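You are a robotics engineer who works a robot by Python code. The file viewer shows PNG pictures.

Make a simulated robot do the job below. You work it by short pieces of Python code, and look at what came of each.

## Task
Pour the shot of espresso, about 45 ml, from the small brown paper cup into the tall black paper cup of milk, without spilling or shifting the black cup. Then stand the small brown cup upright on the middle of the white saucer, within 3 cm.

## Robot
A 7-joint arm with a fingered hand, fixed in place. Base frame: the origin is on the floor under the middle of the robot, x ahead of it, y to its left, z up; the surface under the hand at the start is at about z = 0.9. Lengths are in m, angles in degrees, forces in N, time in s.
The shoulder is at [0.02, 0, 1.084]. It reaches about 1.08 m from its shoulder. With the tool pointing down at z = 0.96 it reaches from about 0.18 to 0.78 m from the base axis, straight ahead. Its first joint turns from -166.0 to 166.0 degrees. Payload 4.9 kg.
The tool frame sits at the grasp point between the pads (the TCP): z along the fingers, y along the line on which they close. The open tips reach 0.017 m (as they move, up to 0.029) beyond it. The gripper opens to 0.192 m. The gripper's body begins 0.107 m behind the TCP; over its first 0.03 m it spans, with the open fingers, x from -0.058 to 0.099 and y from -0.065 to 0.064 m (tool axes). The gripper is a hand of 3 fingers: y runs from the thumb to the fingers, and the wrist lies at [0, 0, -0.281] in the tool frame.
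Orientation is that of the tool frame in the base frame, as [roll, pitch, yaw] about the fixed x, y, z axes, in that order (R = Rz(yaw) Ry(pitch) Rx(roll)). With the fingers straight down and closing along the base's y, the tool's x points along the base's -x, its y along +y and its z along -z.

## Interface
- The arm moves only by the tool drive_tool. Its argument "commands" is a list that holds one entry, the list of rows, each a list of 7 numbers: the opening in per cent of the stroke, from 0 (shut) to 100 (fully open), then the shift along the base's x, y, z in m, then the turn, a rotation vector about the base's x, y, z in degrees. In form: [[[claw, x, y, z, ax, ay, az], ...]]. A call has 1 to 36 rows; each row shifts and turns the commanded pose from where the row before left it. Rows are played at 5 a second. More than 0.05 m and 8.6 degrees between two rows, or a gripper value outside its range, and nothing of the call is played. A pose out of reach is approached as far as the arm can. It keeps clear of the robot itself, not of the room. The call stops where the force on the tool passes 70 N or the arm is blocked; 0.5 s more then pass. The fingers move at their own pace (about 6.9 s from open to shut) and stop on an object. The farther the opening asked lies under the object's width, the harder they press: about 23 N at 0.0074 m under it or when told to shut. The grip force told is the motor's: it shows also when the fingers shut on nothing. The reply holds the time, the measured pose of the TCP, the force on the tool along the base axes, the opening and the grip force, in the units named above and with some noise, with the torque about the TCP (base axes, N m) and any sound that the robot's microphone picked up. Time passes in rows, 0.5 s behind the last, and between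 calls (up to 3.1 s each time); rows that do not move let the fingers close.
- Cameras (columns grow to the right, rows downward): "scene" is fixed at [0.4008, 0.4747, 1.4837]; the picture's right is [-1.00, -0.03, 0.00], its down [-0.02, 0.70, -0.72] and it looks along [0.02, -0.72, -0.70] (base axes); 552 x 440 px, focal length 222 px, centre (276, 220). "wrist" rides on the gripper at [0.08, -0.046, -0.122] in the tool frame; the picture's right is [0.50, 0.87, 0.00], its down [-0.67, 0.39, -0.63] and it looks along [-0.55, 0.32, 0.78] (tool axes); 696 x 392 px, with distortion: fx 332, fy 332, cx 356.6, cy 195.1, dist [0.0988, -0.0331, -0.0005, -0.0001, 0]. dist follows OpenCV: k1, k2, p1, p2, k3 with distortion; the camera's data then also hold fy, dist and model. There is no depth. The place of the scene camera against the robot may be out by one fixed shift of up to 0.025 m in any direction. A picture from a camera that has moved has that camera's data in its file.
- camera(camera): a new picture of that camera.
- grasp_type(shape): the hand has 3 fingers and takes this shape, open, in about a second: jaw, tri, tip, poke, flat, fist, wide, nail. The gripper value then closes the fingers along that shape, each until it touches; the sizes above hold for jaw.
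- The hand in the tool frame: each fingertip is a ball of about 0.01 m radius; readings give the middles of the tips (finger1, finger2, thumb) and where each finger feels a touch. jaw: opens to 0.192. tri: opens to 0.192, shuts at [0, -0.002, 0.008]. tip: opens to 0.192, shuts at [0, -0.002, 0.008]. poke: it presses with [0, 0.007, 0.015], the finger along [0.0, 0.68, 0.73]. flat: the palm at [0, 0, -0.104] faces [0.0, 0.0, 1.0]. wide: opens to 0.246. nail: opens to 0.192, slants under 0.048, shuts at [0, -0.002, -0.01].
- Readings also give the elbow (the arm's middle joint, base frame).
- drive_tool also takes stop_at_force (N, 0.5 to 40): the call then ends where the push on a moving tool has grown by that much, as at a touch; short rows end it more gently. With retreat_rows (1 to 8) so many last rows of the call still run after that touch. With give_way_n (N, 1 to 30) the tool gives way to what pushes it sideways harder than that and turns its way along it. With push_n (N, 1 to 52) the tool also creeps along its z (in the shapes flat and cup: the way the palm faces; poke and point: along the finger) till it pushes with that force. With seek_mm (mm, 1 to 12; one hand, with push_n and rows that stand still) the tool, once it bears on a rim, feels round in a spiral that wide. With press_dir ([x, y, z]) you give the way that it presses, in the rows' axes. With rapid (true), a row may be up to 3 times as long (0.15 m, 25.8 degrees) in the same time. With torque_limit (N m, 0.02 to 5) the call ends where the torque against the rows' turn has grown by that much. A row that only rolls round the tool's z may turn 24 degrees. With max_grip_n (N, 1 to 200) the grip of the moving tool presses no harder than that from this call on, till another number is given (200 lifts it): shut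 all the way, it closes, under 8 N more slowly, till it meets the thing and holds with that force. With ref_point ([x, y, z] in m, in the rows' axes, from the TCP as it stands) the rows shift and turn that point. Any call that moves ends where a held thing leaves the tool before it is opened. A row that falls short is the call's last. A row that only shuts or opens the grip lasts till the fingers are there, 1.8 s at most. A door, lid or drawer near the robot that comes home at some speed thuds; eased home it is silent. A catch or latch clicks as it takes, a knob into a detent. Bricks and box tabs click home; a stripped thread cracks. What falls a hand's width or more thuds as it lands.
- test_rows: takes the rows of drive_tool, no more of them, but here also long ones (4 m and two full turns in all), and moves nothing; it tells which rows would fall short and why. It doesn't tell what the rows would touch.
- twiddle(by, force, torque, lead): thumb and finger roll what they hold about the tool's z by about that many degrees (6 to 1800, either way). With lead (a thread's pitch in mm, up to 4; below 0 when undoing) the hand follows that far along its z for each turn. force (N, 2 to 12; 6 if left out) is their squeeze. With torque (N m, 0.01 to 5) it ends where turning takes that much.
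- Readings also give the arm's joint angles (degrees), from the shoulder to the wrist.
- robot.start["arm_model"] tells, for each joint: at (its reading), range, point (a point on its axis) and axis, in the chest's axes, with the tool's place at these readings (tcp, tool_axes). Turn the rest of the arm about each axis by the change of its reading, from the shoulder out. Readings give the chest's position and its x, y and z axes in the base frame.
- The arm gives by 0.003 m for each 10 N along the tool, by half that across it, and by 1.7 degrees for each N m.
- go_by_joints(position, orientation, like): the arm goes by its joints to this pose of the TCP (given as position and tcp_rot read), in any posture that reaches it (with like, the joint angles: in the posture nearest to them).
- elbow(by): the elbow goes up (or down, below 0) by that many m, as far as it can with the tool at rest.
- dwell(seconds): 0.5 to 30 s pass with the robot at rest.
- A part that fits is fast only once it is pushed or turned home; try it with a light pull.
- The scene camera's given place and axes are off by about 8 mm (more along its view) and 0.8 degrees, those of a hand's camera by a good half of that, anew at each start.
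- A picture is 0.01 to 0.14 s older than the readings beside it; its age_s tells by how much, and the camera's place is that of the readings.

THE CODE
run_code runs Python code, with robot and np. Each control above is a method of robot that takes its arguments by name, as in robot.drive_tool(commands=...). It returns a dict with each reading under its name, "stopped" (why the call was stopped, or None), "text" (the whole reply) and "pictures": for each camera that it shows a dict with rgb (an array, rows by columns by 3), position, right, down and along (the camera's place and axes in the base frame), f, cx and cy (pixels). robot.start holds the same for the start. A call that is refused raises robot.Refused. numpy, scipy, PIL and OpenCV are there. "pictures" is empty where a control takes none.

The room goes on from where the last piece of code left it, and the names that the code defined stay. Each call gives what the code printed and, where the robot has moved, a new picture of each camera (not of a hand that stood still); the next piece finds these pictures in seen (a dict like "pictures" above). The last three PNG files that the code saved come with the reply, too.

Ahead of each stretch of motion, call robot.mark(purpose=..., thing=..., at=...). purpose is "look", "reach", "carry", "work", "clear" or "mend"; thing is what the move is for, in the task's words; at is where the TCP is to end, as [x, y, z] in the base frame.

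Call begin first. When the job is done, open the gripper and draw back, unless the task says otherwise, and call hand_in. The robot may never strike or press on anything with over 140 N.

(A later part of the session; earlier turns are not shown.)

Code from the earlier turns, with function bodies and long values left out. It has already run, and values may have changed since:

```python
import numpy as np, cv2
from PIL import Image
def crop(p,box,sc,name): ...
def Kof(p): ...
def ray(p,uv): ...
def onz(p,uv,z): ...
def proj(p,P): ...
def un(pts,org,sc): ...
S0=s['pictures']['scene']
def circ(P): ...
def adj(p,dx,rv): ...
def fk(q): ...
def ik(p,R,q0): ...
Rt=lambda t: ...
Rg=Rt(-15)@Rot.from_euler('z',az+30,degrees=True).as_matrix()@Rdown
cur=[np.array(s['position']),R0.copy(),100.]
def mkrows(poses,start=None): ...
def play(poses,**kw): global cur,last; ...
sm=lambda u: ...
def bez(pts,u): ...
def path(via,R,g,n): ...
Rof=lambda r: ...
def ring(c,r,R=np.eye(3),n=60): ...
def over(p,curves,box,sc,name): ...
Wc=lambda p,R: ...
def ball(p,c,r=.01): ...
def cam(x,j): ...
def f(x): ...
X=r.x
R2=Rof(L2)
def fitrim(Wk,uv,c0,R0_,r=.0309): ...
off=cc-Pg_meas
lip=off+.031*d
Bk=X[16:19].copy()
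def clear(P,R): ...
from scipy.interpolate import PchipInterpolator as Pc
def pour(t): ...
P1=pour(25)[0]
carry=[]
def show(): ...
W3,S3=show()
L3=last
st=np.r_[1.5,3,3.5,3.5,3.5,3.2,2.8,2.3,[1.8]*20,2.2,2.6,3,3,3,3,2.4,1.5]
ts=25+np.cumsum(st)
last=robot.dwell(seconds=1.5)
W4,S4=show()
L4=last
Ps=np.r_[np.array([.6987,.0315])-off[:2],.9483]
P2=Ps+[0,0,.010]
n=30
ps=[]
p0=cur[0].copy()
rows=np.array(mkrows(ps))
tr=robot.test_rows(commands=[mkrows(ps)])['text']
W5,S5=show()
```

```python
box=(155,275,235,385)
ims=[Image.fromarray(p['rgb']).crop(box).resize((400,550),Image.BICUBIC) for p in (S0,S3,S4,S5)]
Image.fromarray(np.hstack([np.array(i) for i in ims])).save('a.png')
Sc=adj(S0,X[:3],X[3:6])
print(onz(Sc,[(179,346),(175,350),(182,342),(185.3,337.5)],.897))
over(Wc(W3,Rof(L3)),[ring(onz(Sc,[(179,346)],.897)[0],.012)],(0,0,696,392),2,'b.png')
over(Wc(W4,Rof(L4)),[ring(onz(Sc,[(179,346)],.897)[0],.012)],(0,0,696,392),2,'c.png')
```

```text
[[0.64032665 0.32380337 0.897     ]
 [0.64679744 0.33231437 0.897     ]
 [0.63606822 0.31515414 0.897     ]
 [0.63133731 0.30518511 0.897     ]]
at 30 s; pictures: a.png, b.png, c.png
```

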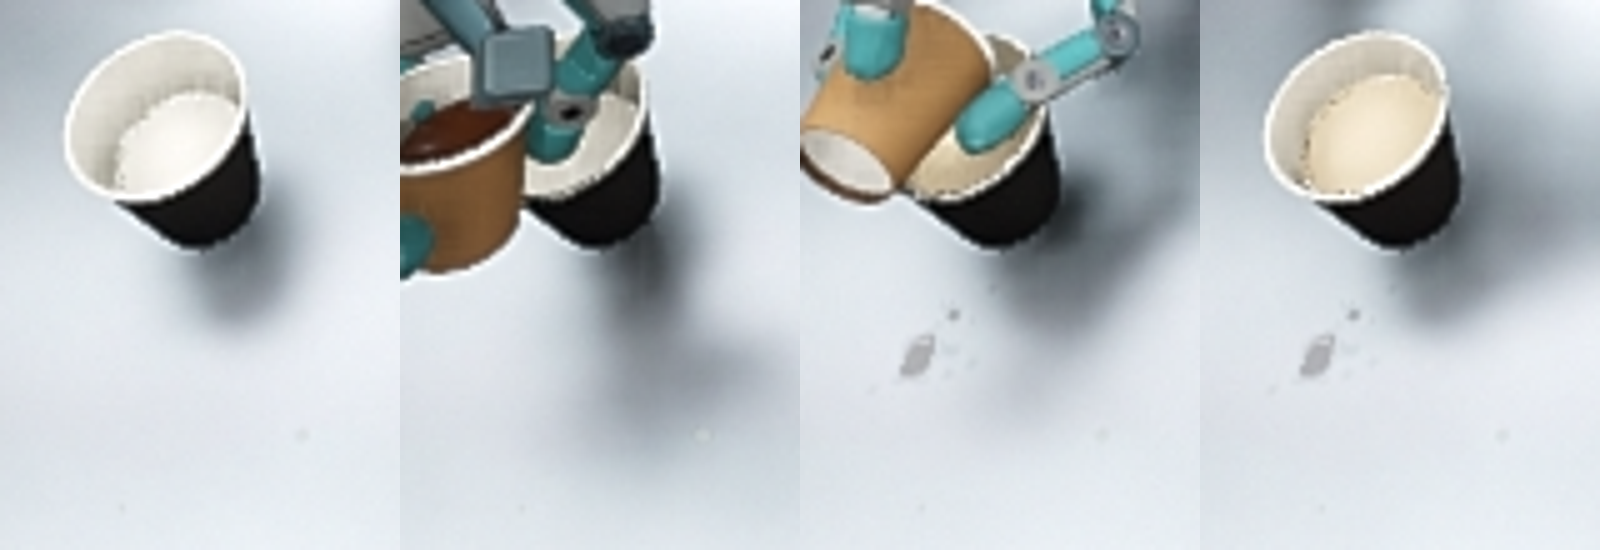

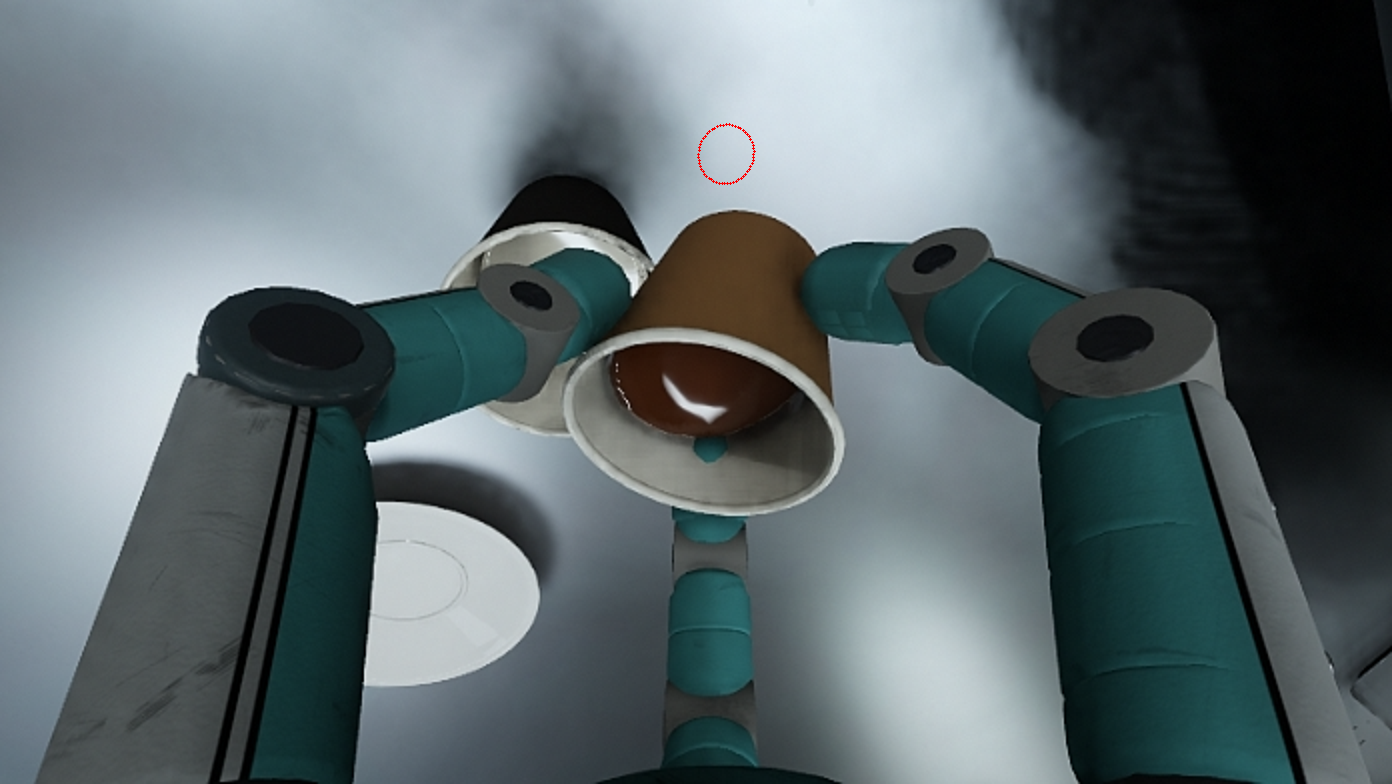

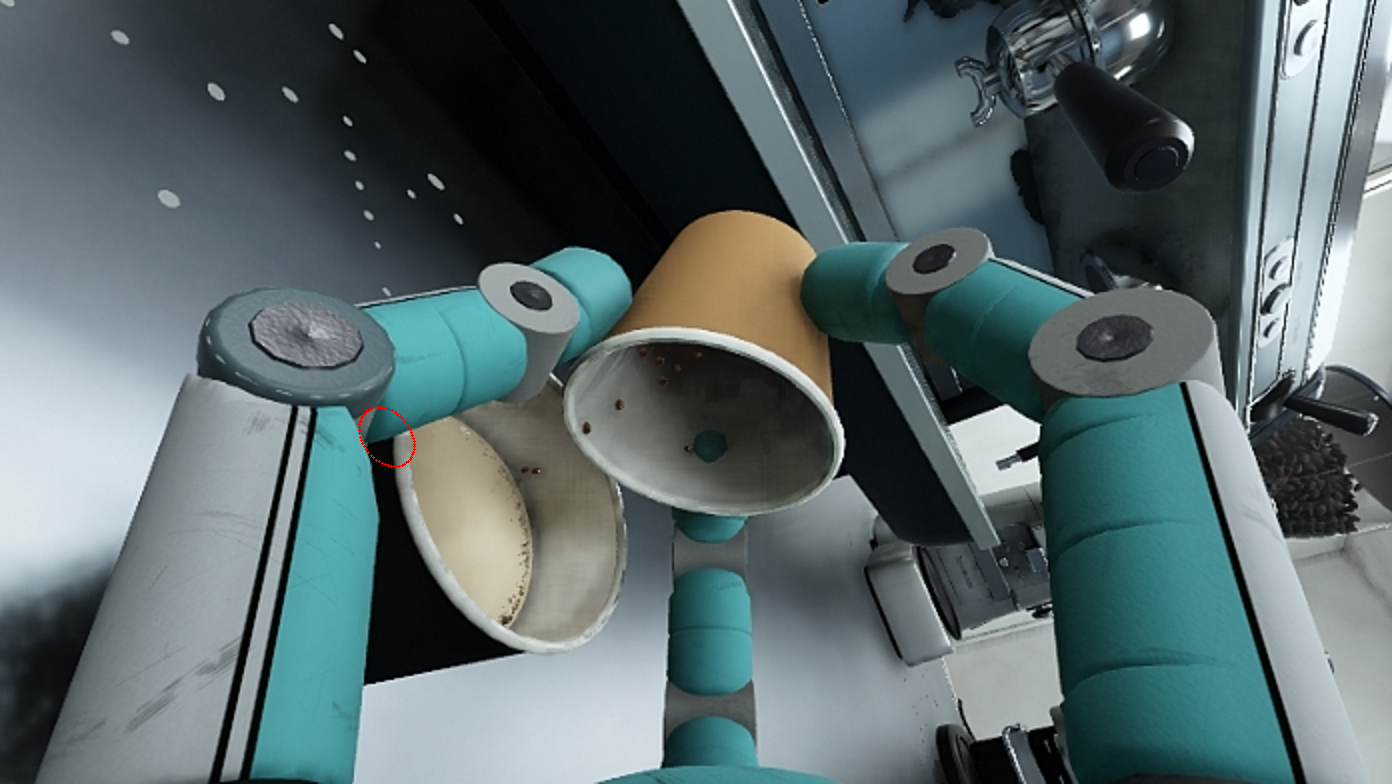

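```python
p0=cur[0].copy()
zs=-np.cumsum([.003,.003,.002,.0015,.0015,.001,.001,.001,.001,.001,.001])
ps=[(p0+[.001*min(1,(i+1)/2),.0005*min(1,(i+1)/2),z],Rg,0.) for i,z in enumerate(zs)]
play(ps,stop_at_force=2)
W6,S6=show();L6=last
```

```text
clock: 31.9
position: [0.6966, 0.0356, 0.947]
tcp_rot: [-172.4, 12.8, 110.6]
ft_force: [0.8, 0.1, -0.2]
moment: [0.0, 0.04, 0.02]
gripper_width: 0.0496
grasp_force: 4.0
shape: jaw
fingertips: [[0.0293, 0.0172, 0.0071], [-0.0318, 0.0179, 0.0065], [0.0004, -0.031, 0.0071]]
touch: [[0.0213, 0.0135, 0.0075], [-0.0241, 0.0142, 0.0046], [-0.0006, -0.0231, 0.0056]]
joint angles: [-14.3, 38.9, 11.2, 59.7, -14.0, 76.8, -1.4]
elbow: [0.2887, 0.0691, 1.3117]
joints allow a turn about the tool's z of: [170.0, -170.0]
chest position: [0.0012, 0.0005, 1.0852]
chest axes: [[1.0, 0.0, -0.0001], [0.0, 1.0, -0.0001], [0.0001, 0.0001, 1.0]]
stopped in row 9: the force on the tool changed by as much as was asked; the commanded pose now lies on the row's line, as far along as the tool got
stopped stopped in row 9: the force on the tool changed by as much as was asked; the commanded pose now lies on the row's line, as far along as the tool got aim [0.696  0.0357 0.9413] [-172.4   13.   110.9]
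at 32 s; pictures: scene, wrist, a.png, b.png
```

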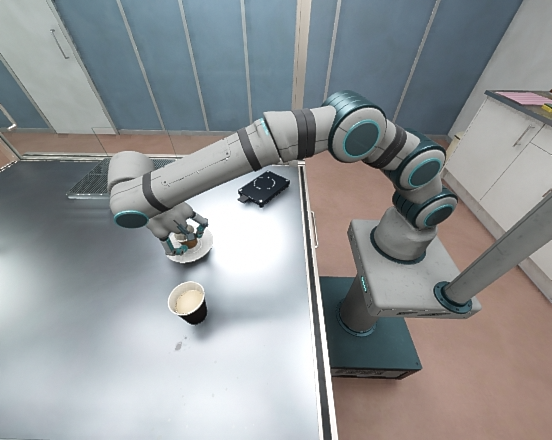

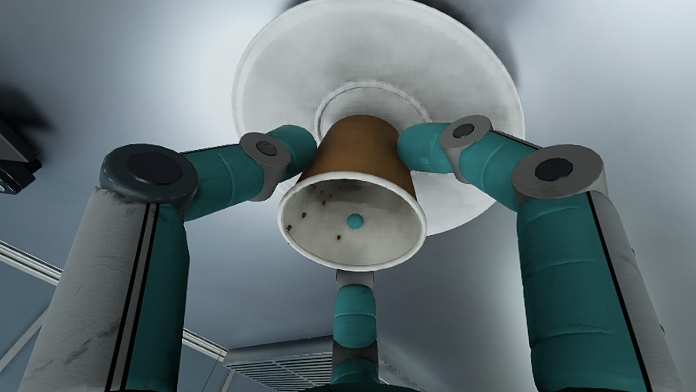

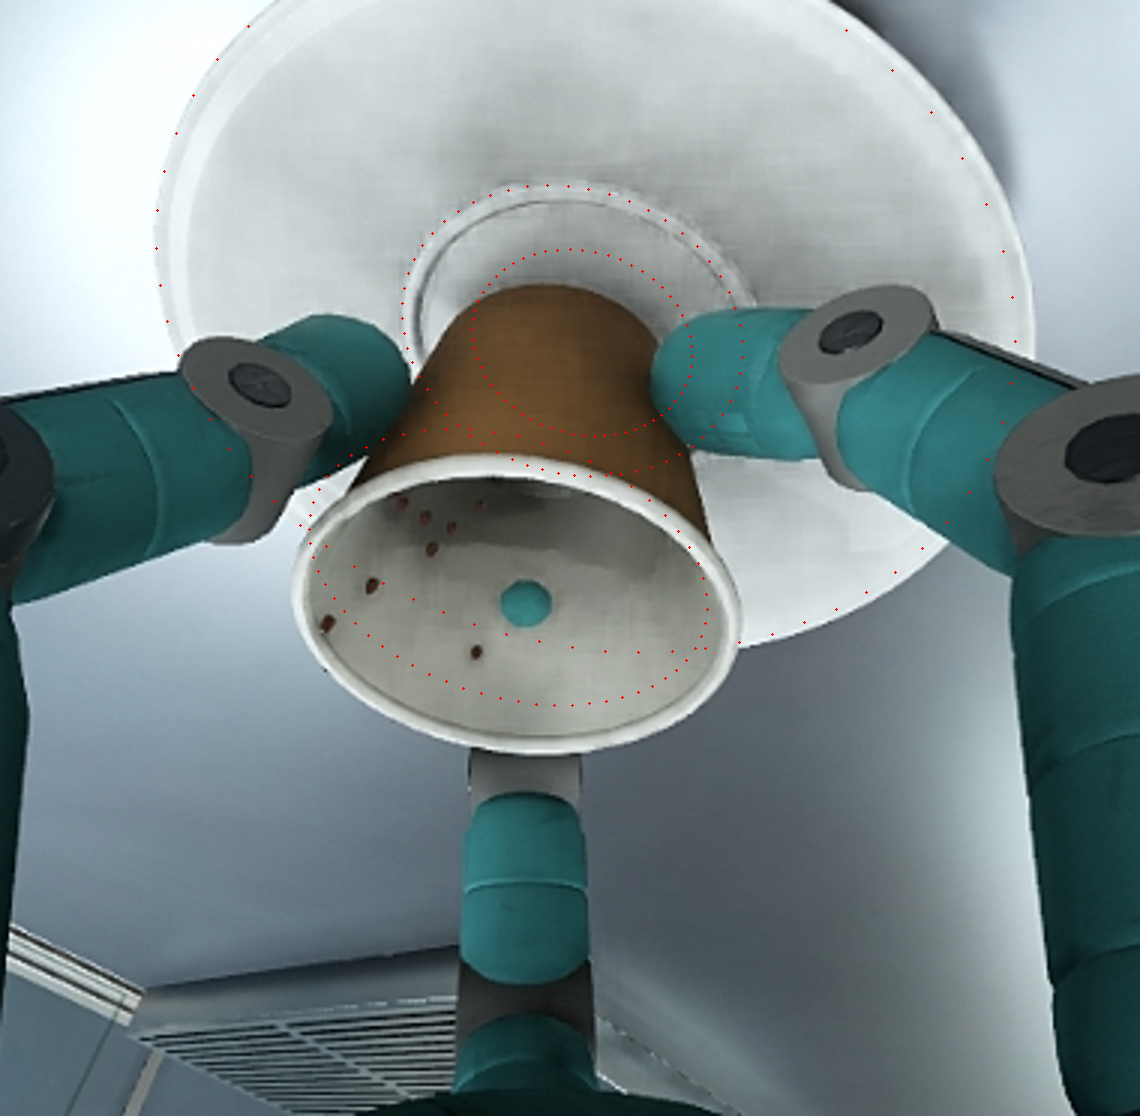

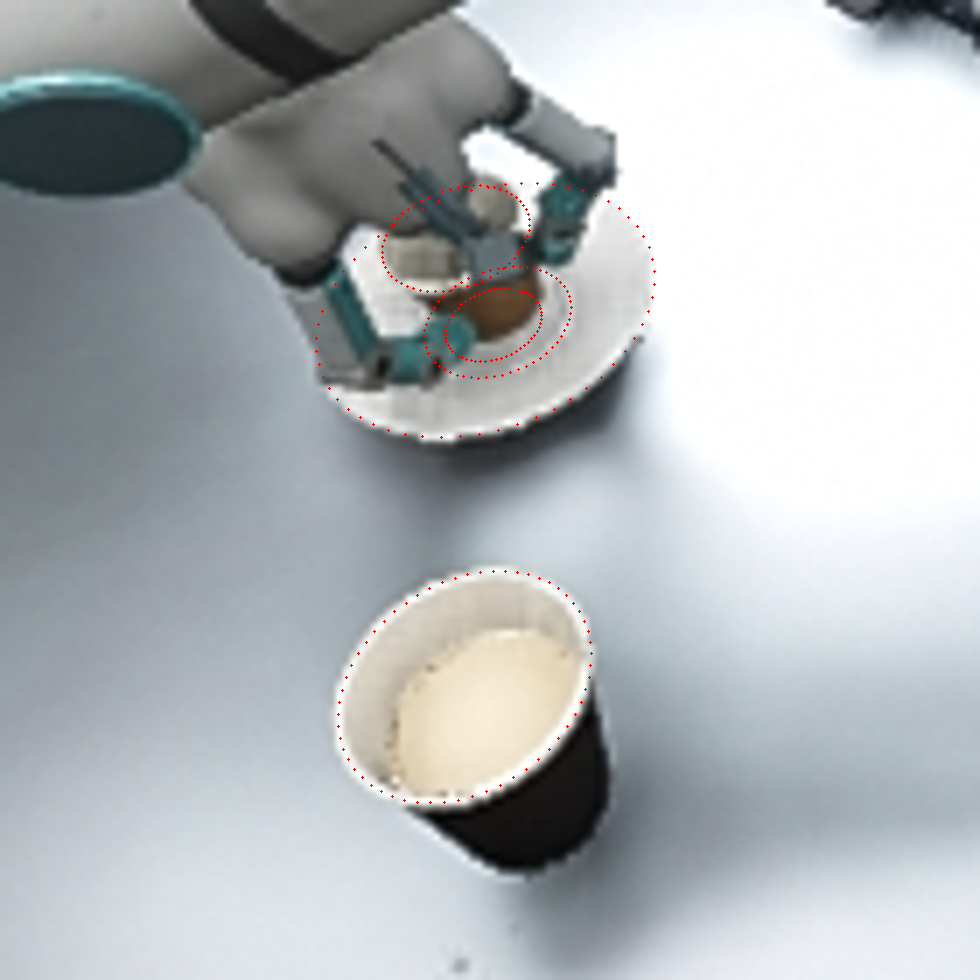

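```python
rim6=un([(301,590),(325,527),(400,478),(490,464),(600,482),(690,537),(734,622),(705,695),(630,735),(540,745),(430,725),(340,668)],(180,20),3)
c6,t6,e6=fitrim(Wc(W6,Rof(L6)),rim6,[.699,.031,.966],np.eye(3));print(c6,t6,e6)
assert np.linalg.norm(t6)<7
cur=[np.array(L6['position']),Rg,26.]
Pend=cur[0]+[-.05,.01,.17]
robot.mark(purpose='clear',thing='small brown paper cup',at=Pend.tolist())
play([(cur[0],Rg,46.)])
assert last['gripper_width']>.08
play(path([cur[0]+[0,.005,.10],Pend],Rg,100,16))
W7=robot.camera(camera='wrist')['pictures']['wrist'];S7=robot.camera(camera='scene')['pictures']['scene'];L7=last
cs=[ring(c[:3],c[3]) for c in X[16:28].reshape(-1,4)]+[ring([X[20],X[21],.966],.0309)]
over(Wc(W7,Rof(L7)),cs,(260,0,560,240),4,'a.png');over(adj(S7,X[:3],X[3:6]),cs,(130,210,270,360),7,'b.png')
```

```text
[0.70091    0.03691859 0.97113472] [-5.88152587  3.41725655] 0.00015263049032826815
clock: 33.1
position: [0.6966, 0.0356, 0.9471]
tcp_rot: [-172.4, 12.8, 110.6]
ft_force: [-0.1, 0.4, 0.2]
mean force: [0.01, 0.01, -0.02]
moment: [0.01, -0.02, -0.01]
gripper_width: 0.0886
grasp_force: 0.0
shape: jaw
fingertips: [[0.0466, 0.0263, 0.0065], [-0.0456, 0.0274, 0.008], [-0.0003, -0.0539, 0.0068]]
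joint angles: [-14.3, 38.9, 11.2, 59.7, -14.0, 76.8, -1.4]
elbow: [0.2887, 0.0691, 1.3117]
joints allow a turn about the tool's z of: [170.0, -170.0]
chest position: [0.0012, 0.0005, 1.0852]
chest axes: [[1.0, 0.0, -0.0001], [0.0, 1.0, -0.0001], [0.0001, 0.0001, 1.0]]
stopped None aim [0.6966 0.0356 0.947 ] [-172.4   13.   110.9]
clock: 36.8
position: [0.6453, 0.0445, 1.119]
tcp_rot: [-172.4, 12.8, 110.6]
ft_force: [0.4, -0.1, 0.9]
moment: [-0.01, -0.02, -0.01]
gripper_width: 0.1902
grasp_force: 0.0
shape: jaw
fingertips: [[0.0913, 0.0529, 0.0068], [-0.0918, 0.0537, 0.008], [-0.0001, -0.1057, 0.0074]]
joint angles: [-16.2, 28.4, 6.0, 60.4, -13.4, 91.9, -3.2]
elbow: [0.2321, 0.0641, 1.3692]
joints allow a turn about the tool's z of: [170.0, -160.0]
chest position: [0.0012, 0.0005, 1.0852]
chest axes: [[1.0, 0.0, -0.0001], [0.0, 1.0, 0.0], [0.0001, 0.0, 1.0]]
stopped None aim [0.6466 0.0456 1.117 ] [-172.4   13.   110.9]
at 37 s; pictures: scene, wrist, a.png, b.png
```

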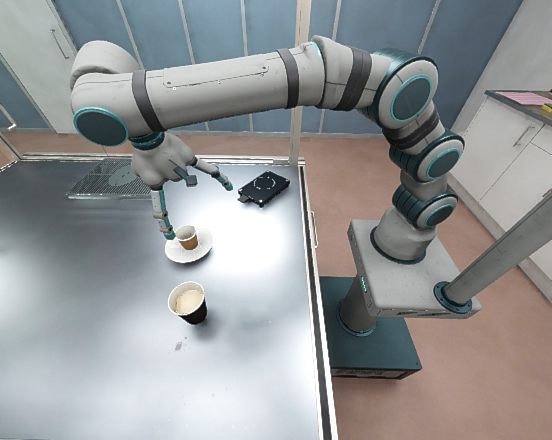

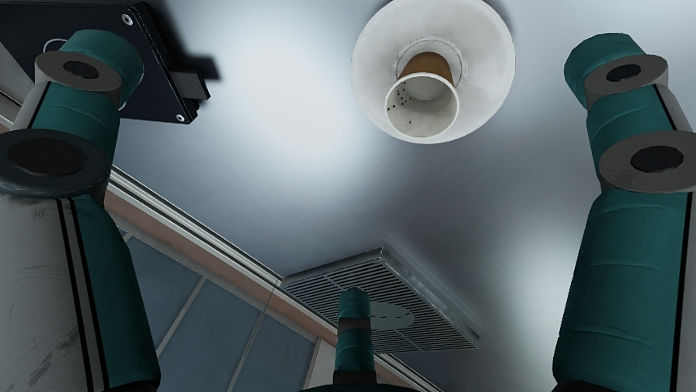

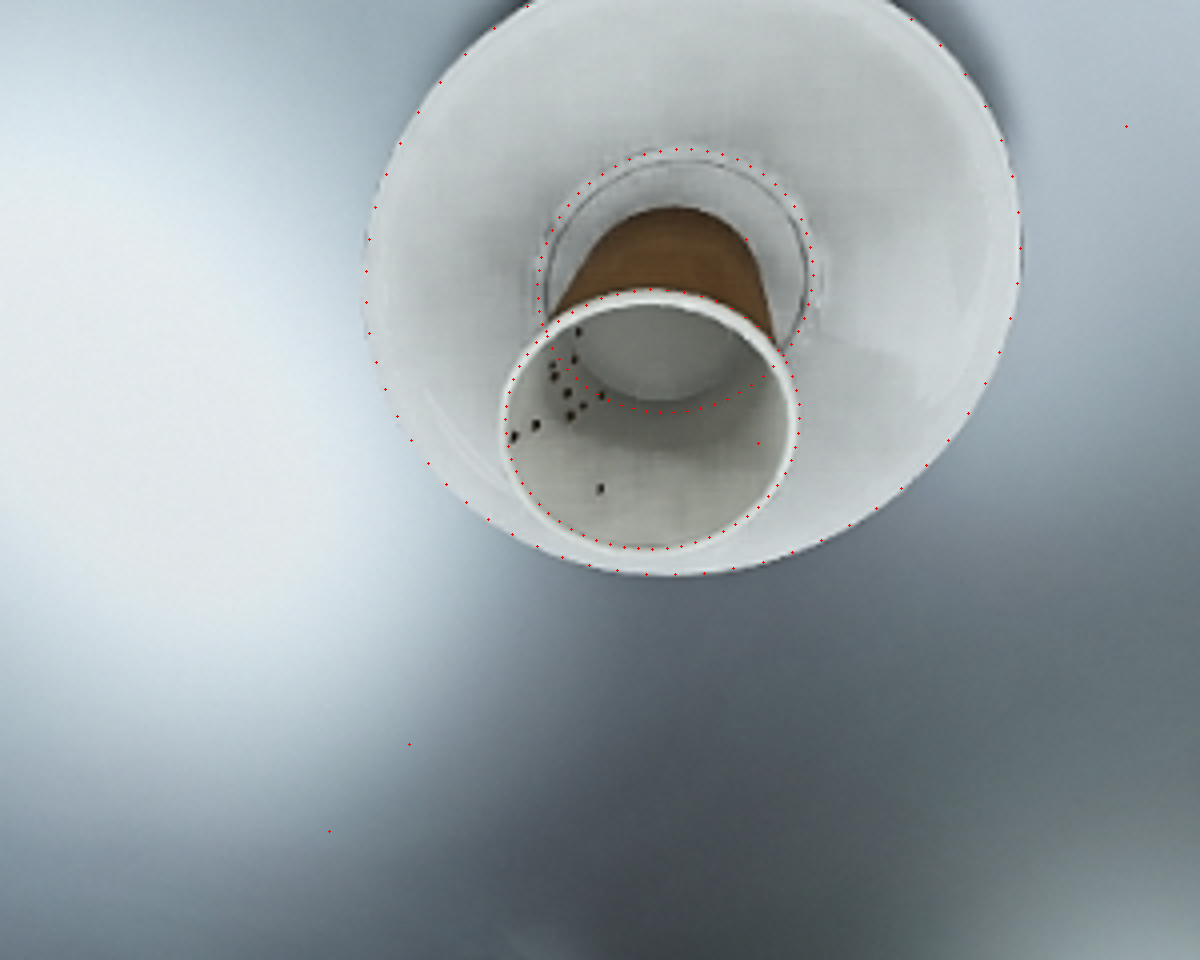

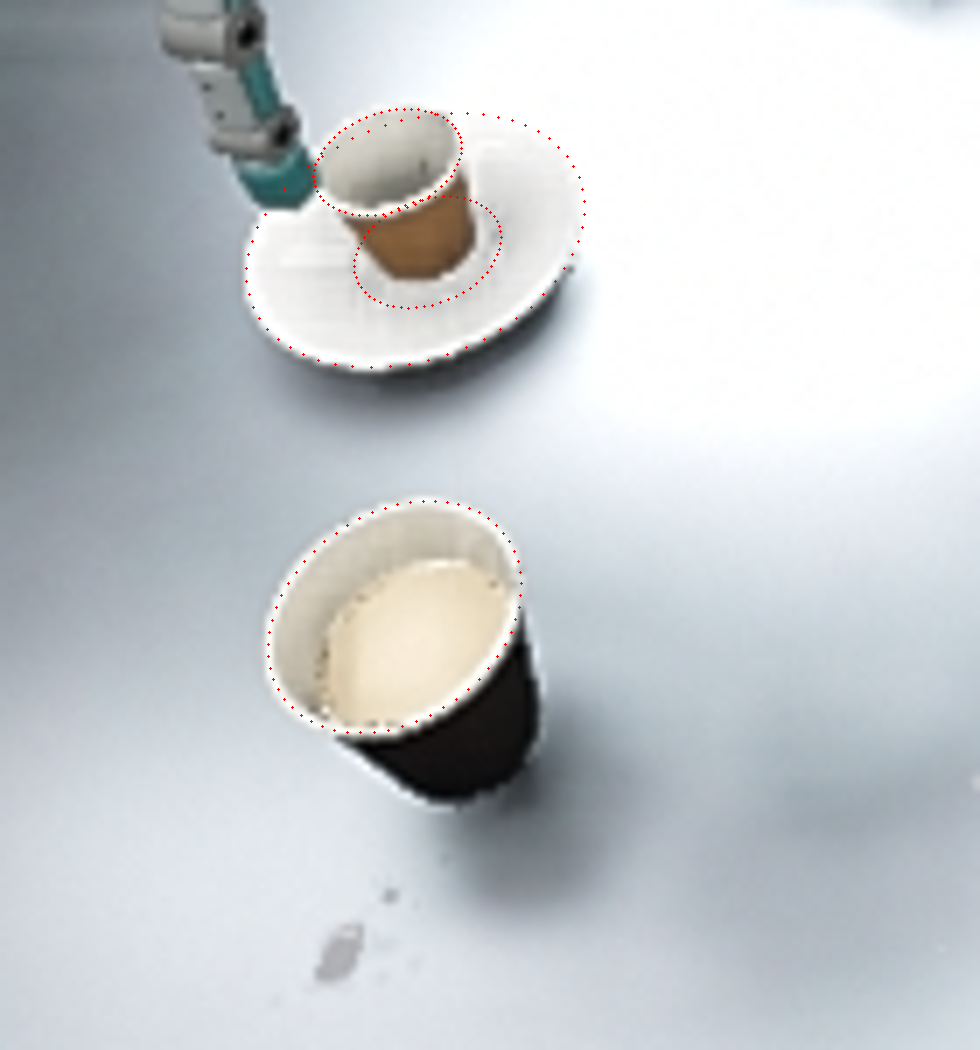

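```python
from scipy.optimize import brentq
rad=lambda z:.0385-(Bk[2]-z)*(.0385-.0268)/.09
def lev(uv): return [brentq(lambda z:np.linalg.norm(onz(Sc,[u],z)[0,:2]-Bk[:2])-rad(z),.90,.978) for u in uv]
a=lev(un([(350,667),(300,683),(390,668)],(150,210),8));b=lev(un([(440,562),(390,575),(475,563)],(130,210),7))
za,zb=np.mean(a),np.mean(b);print(np.round(a,4),np.round(b,4),'ml',np.pi*rad((za+zb)/2)**2*(zb-za)*1e6)
```

```text
[0.9413 0.9413 0.9425] [0.9542 0.9554 0.9556] ml 46.875154511547684
at 37 s; pictures: none, as the robot has not moved
```

Request:
hand_in()

```text
Handed in.
```

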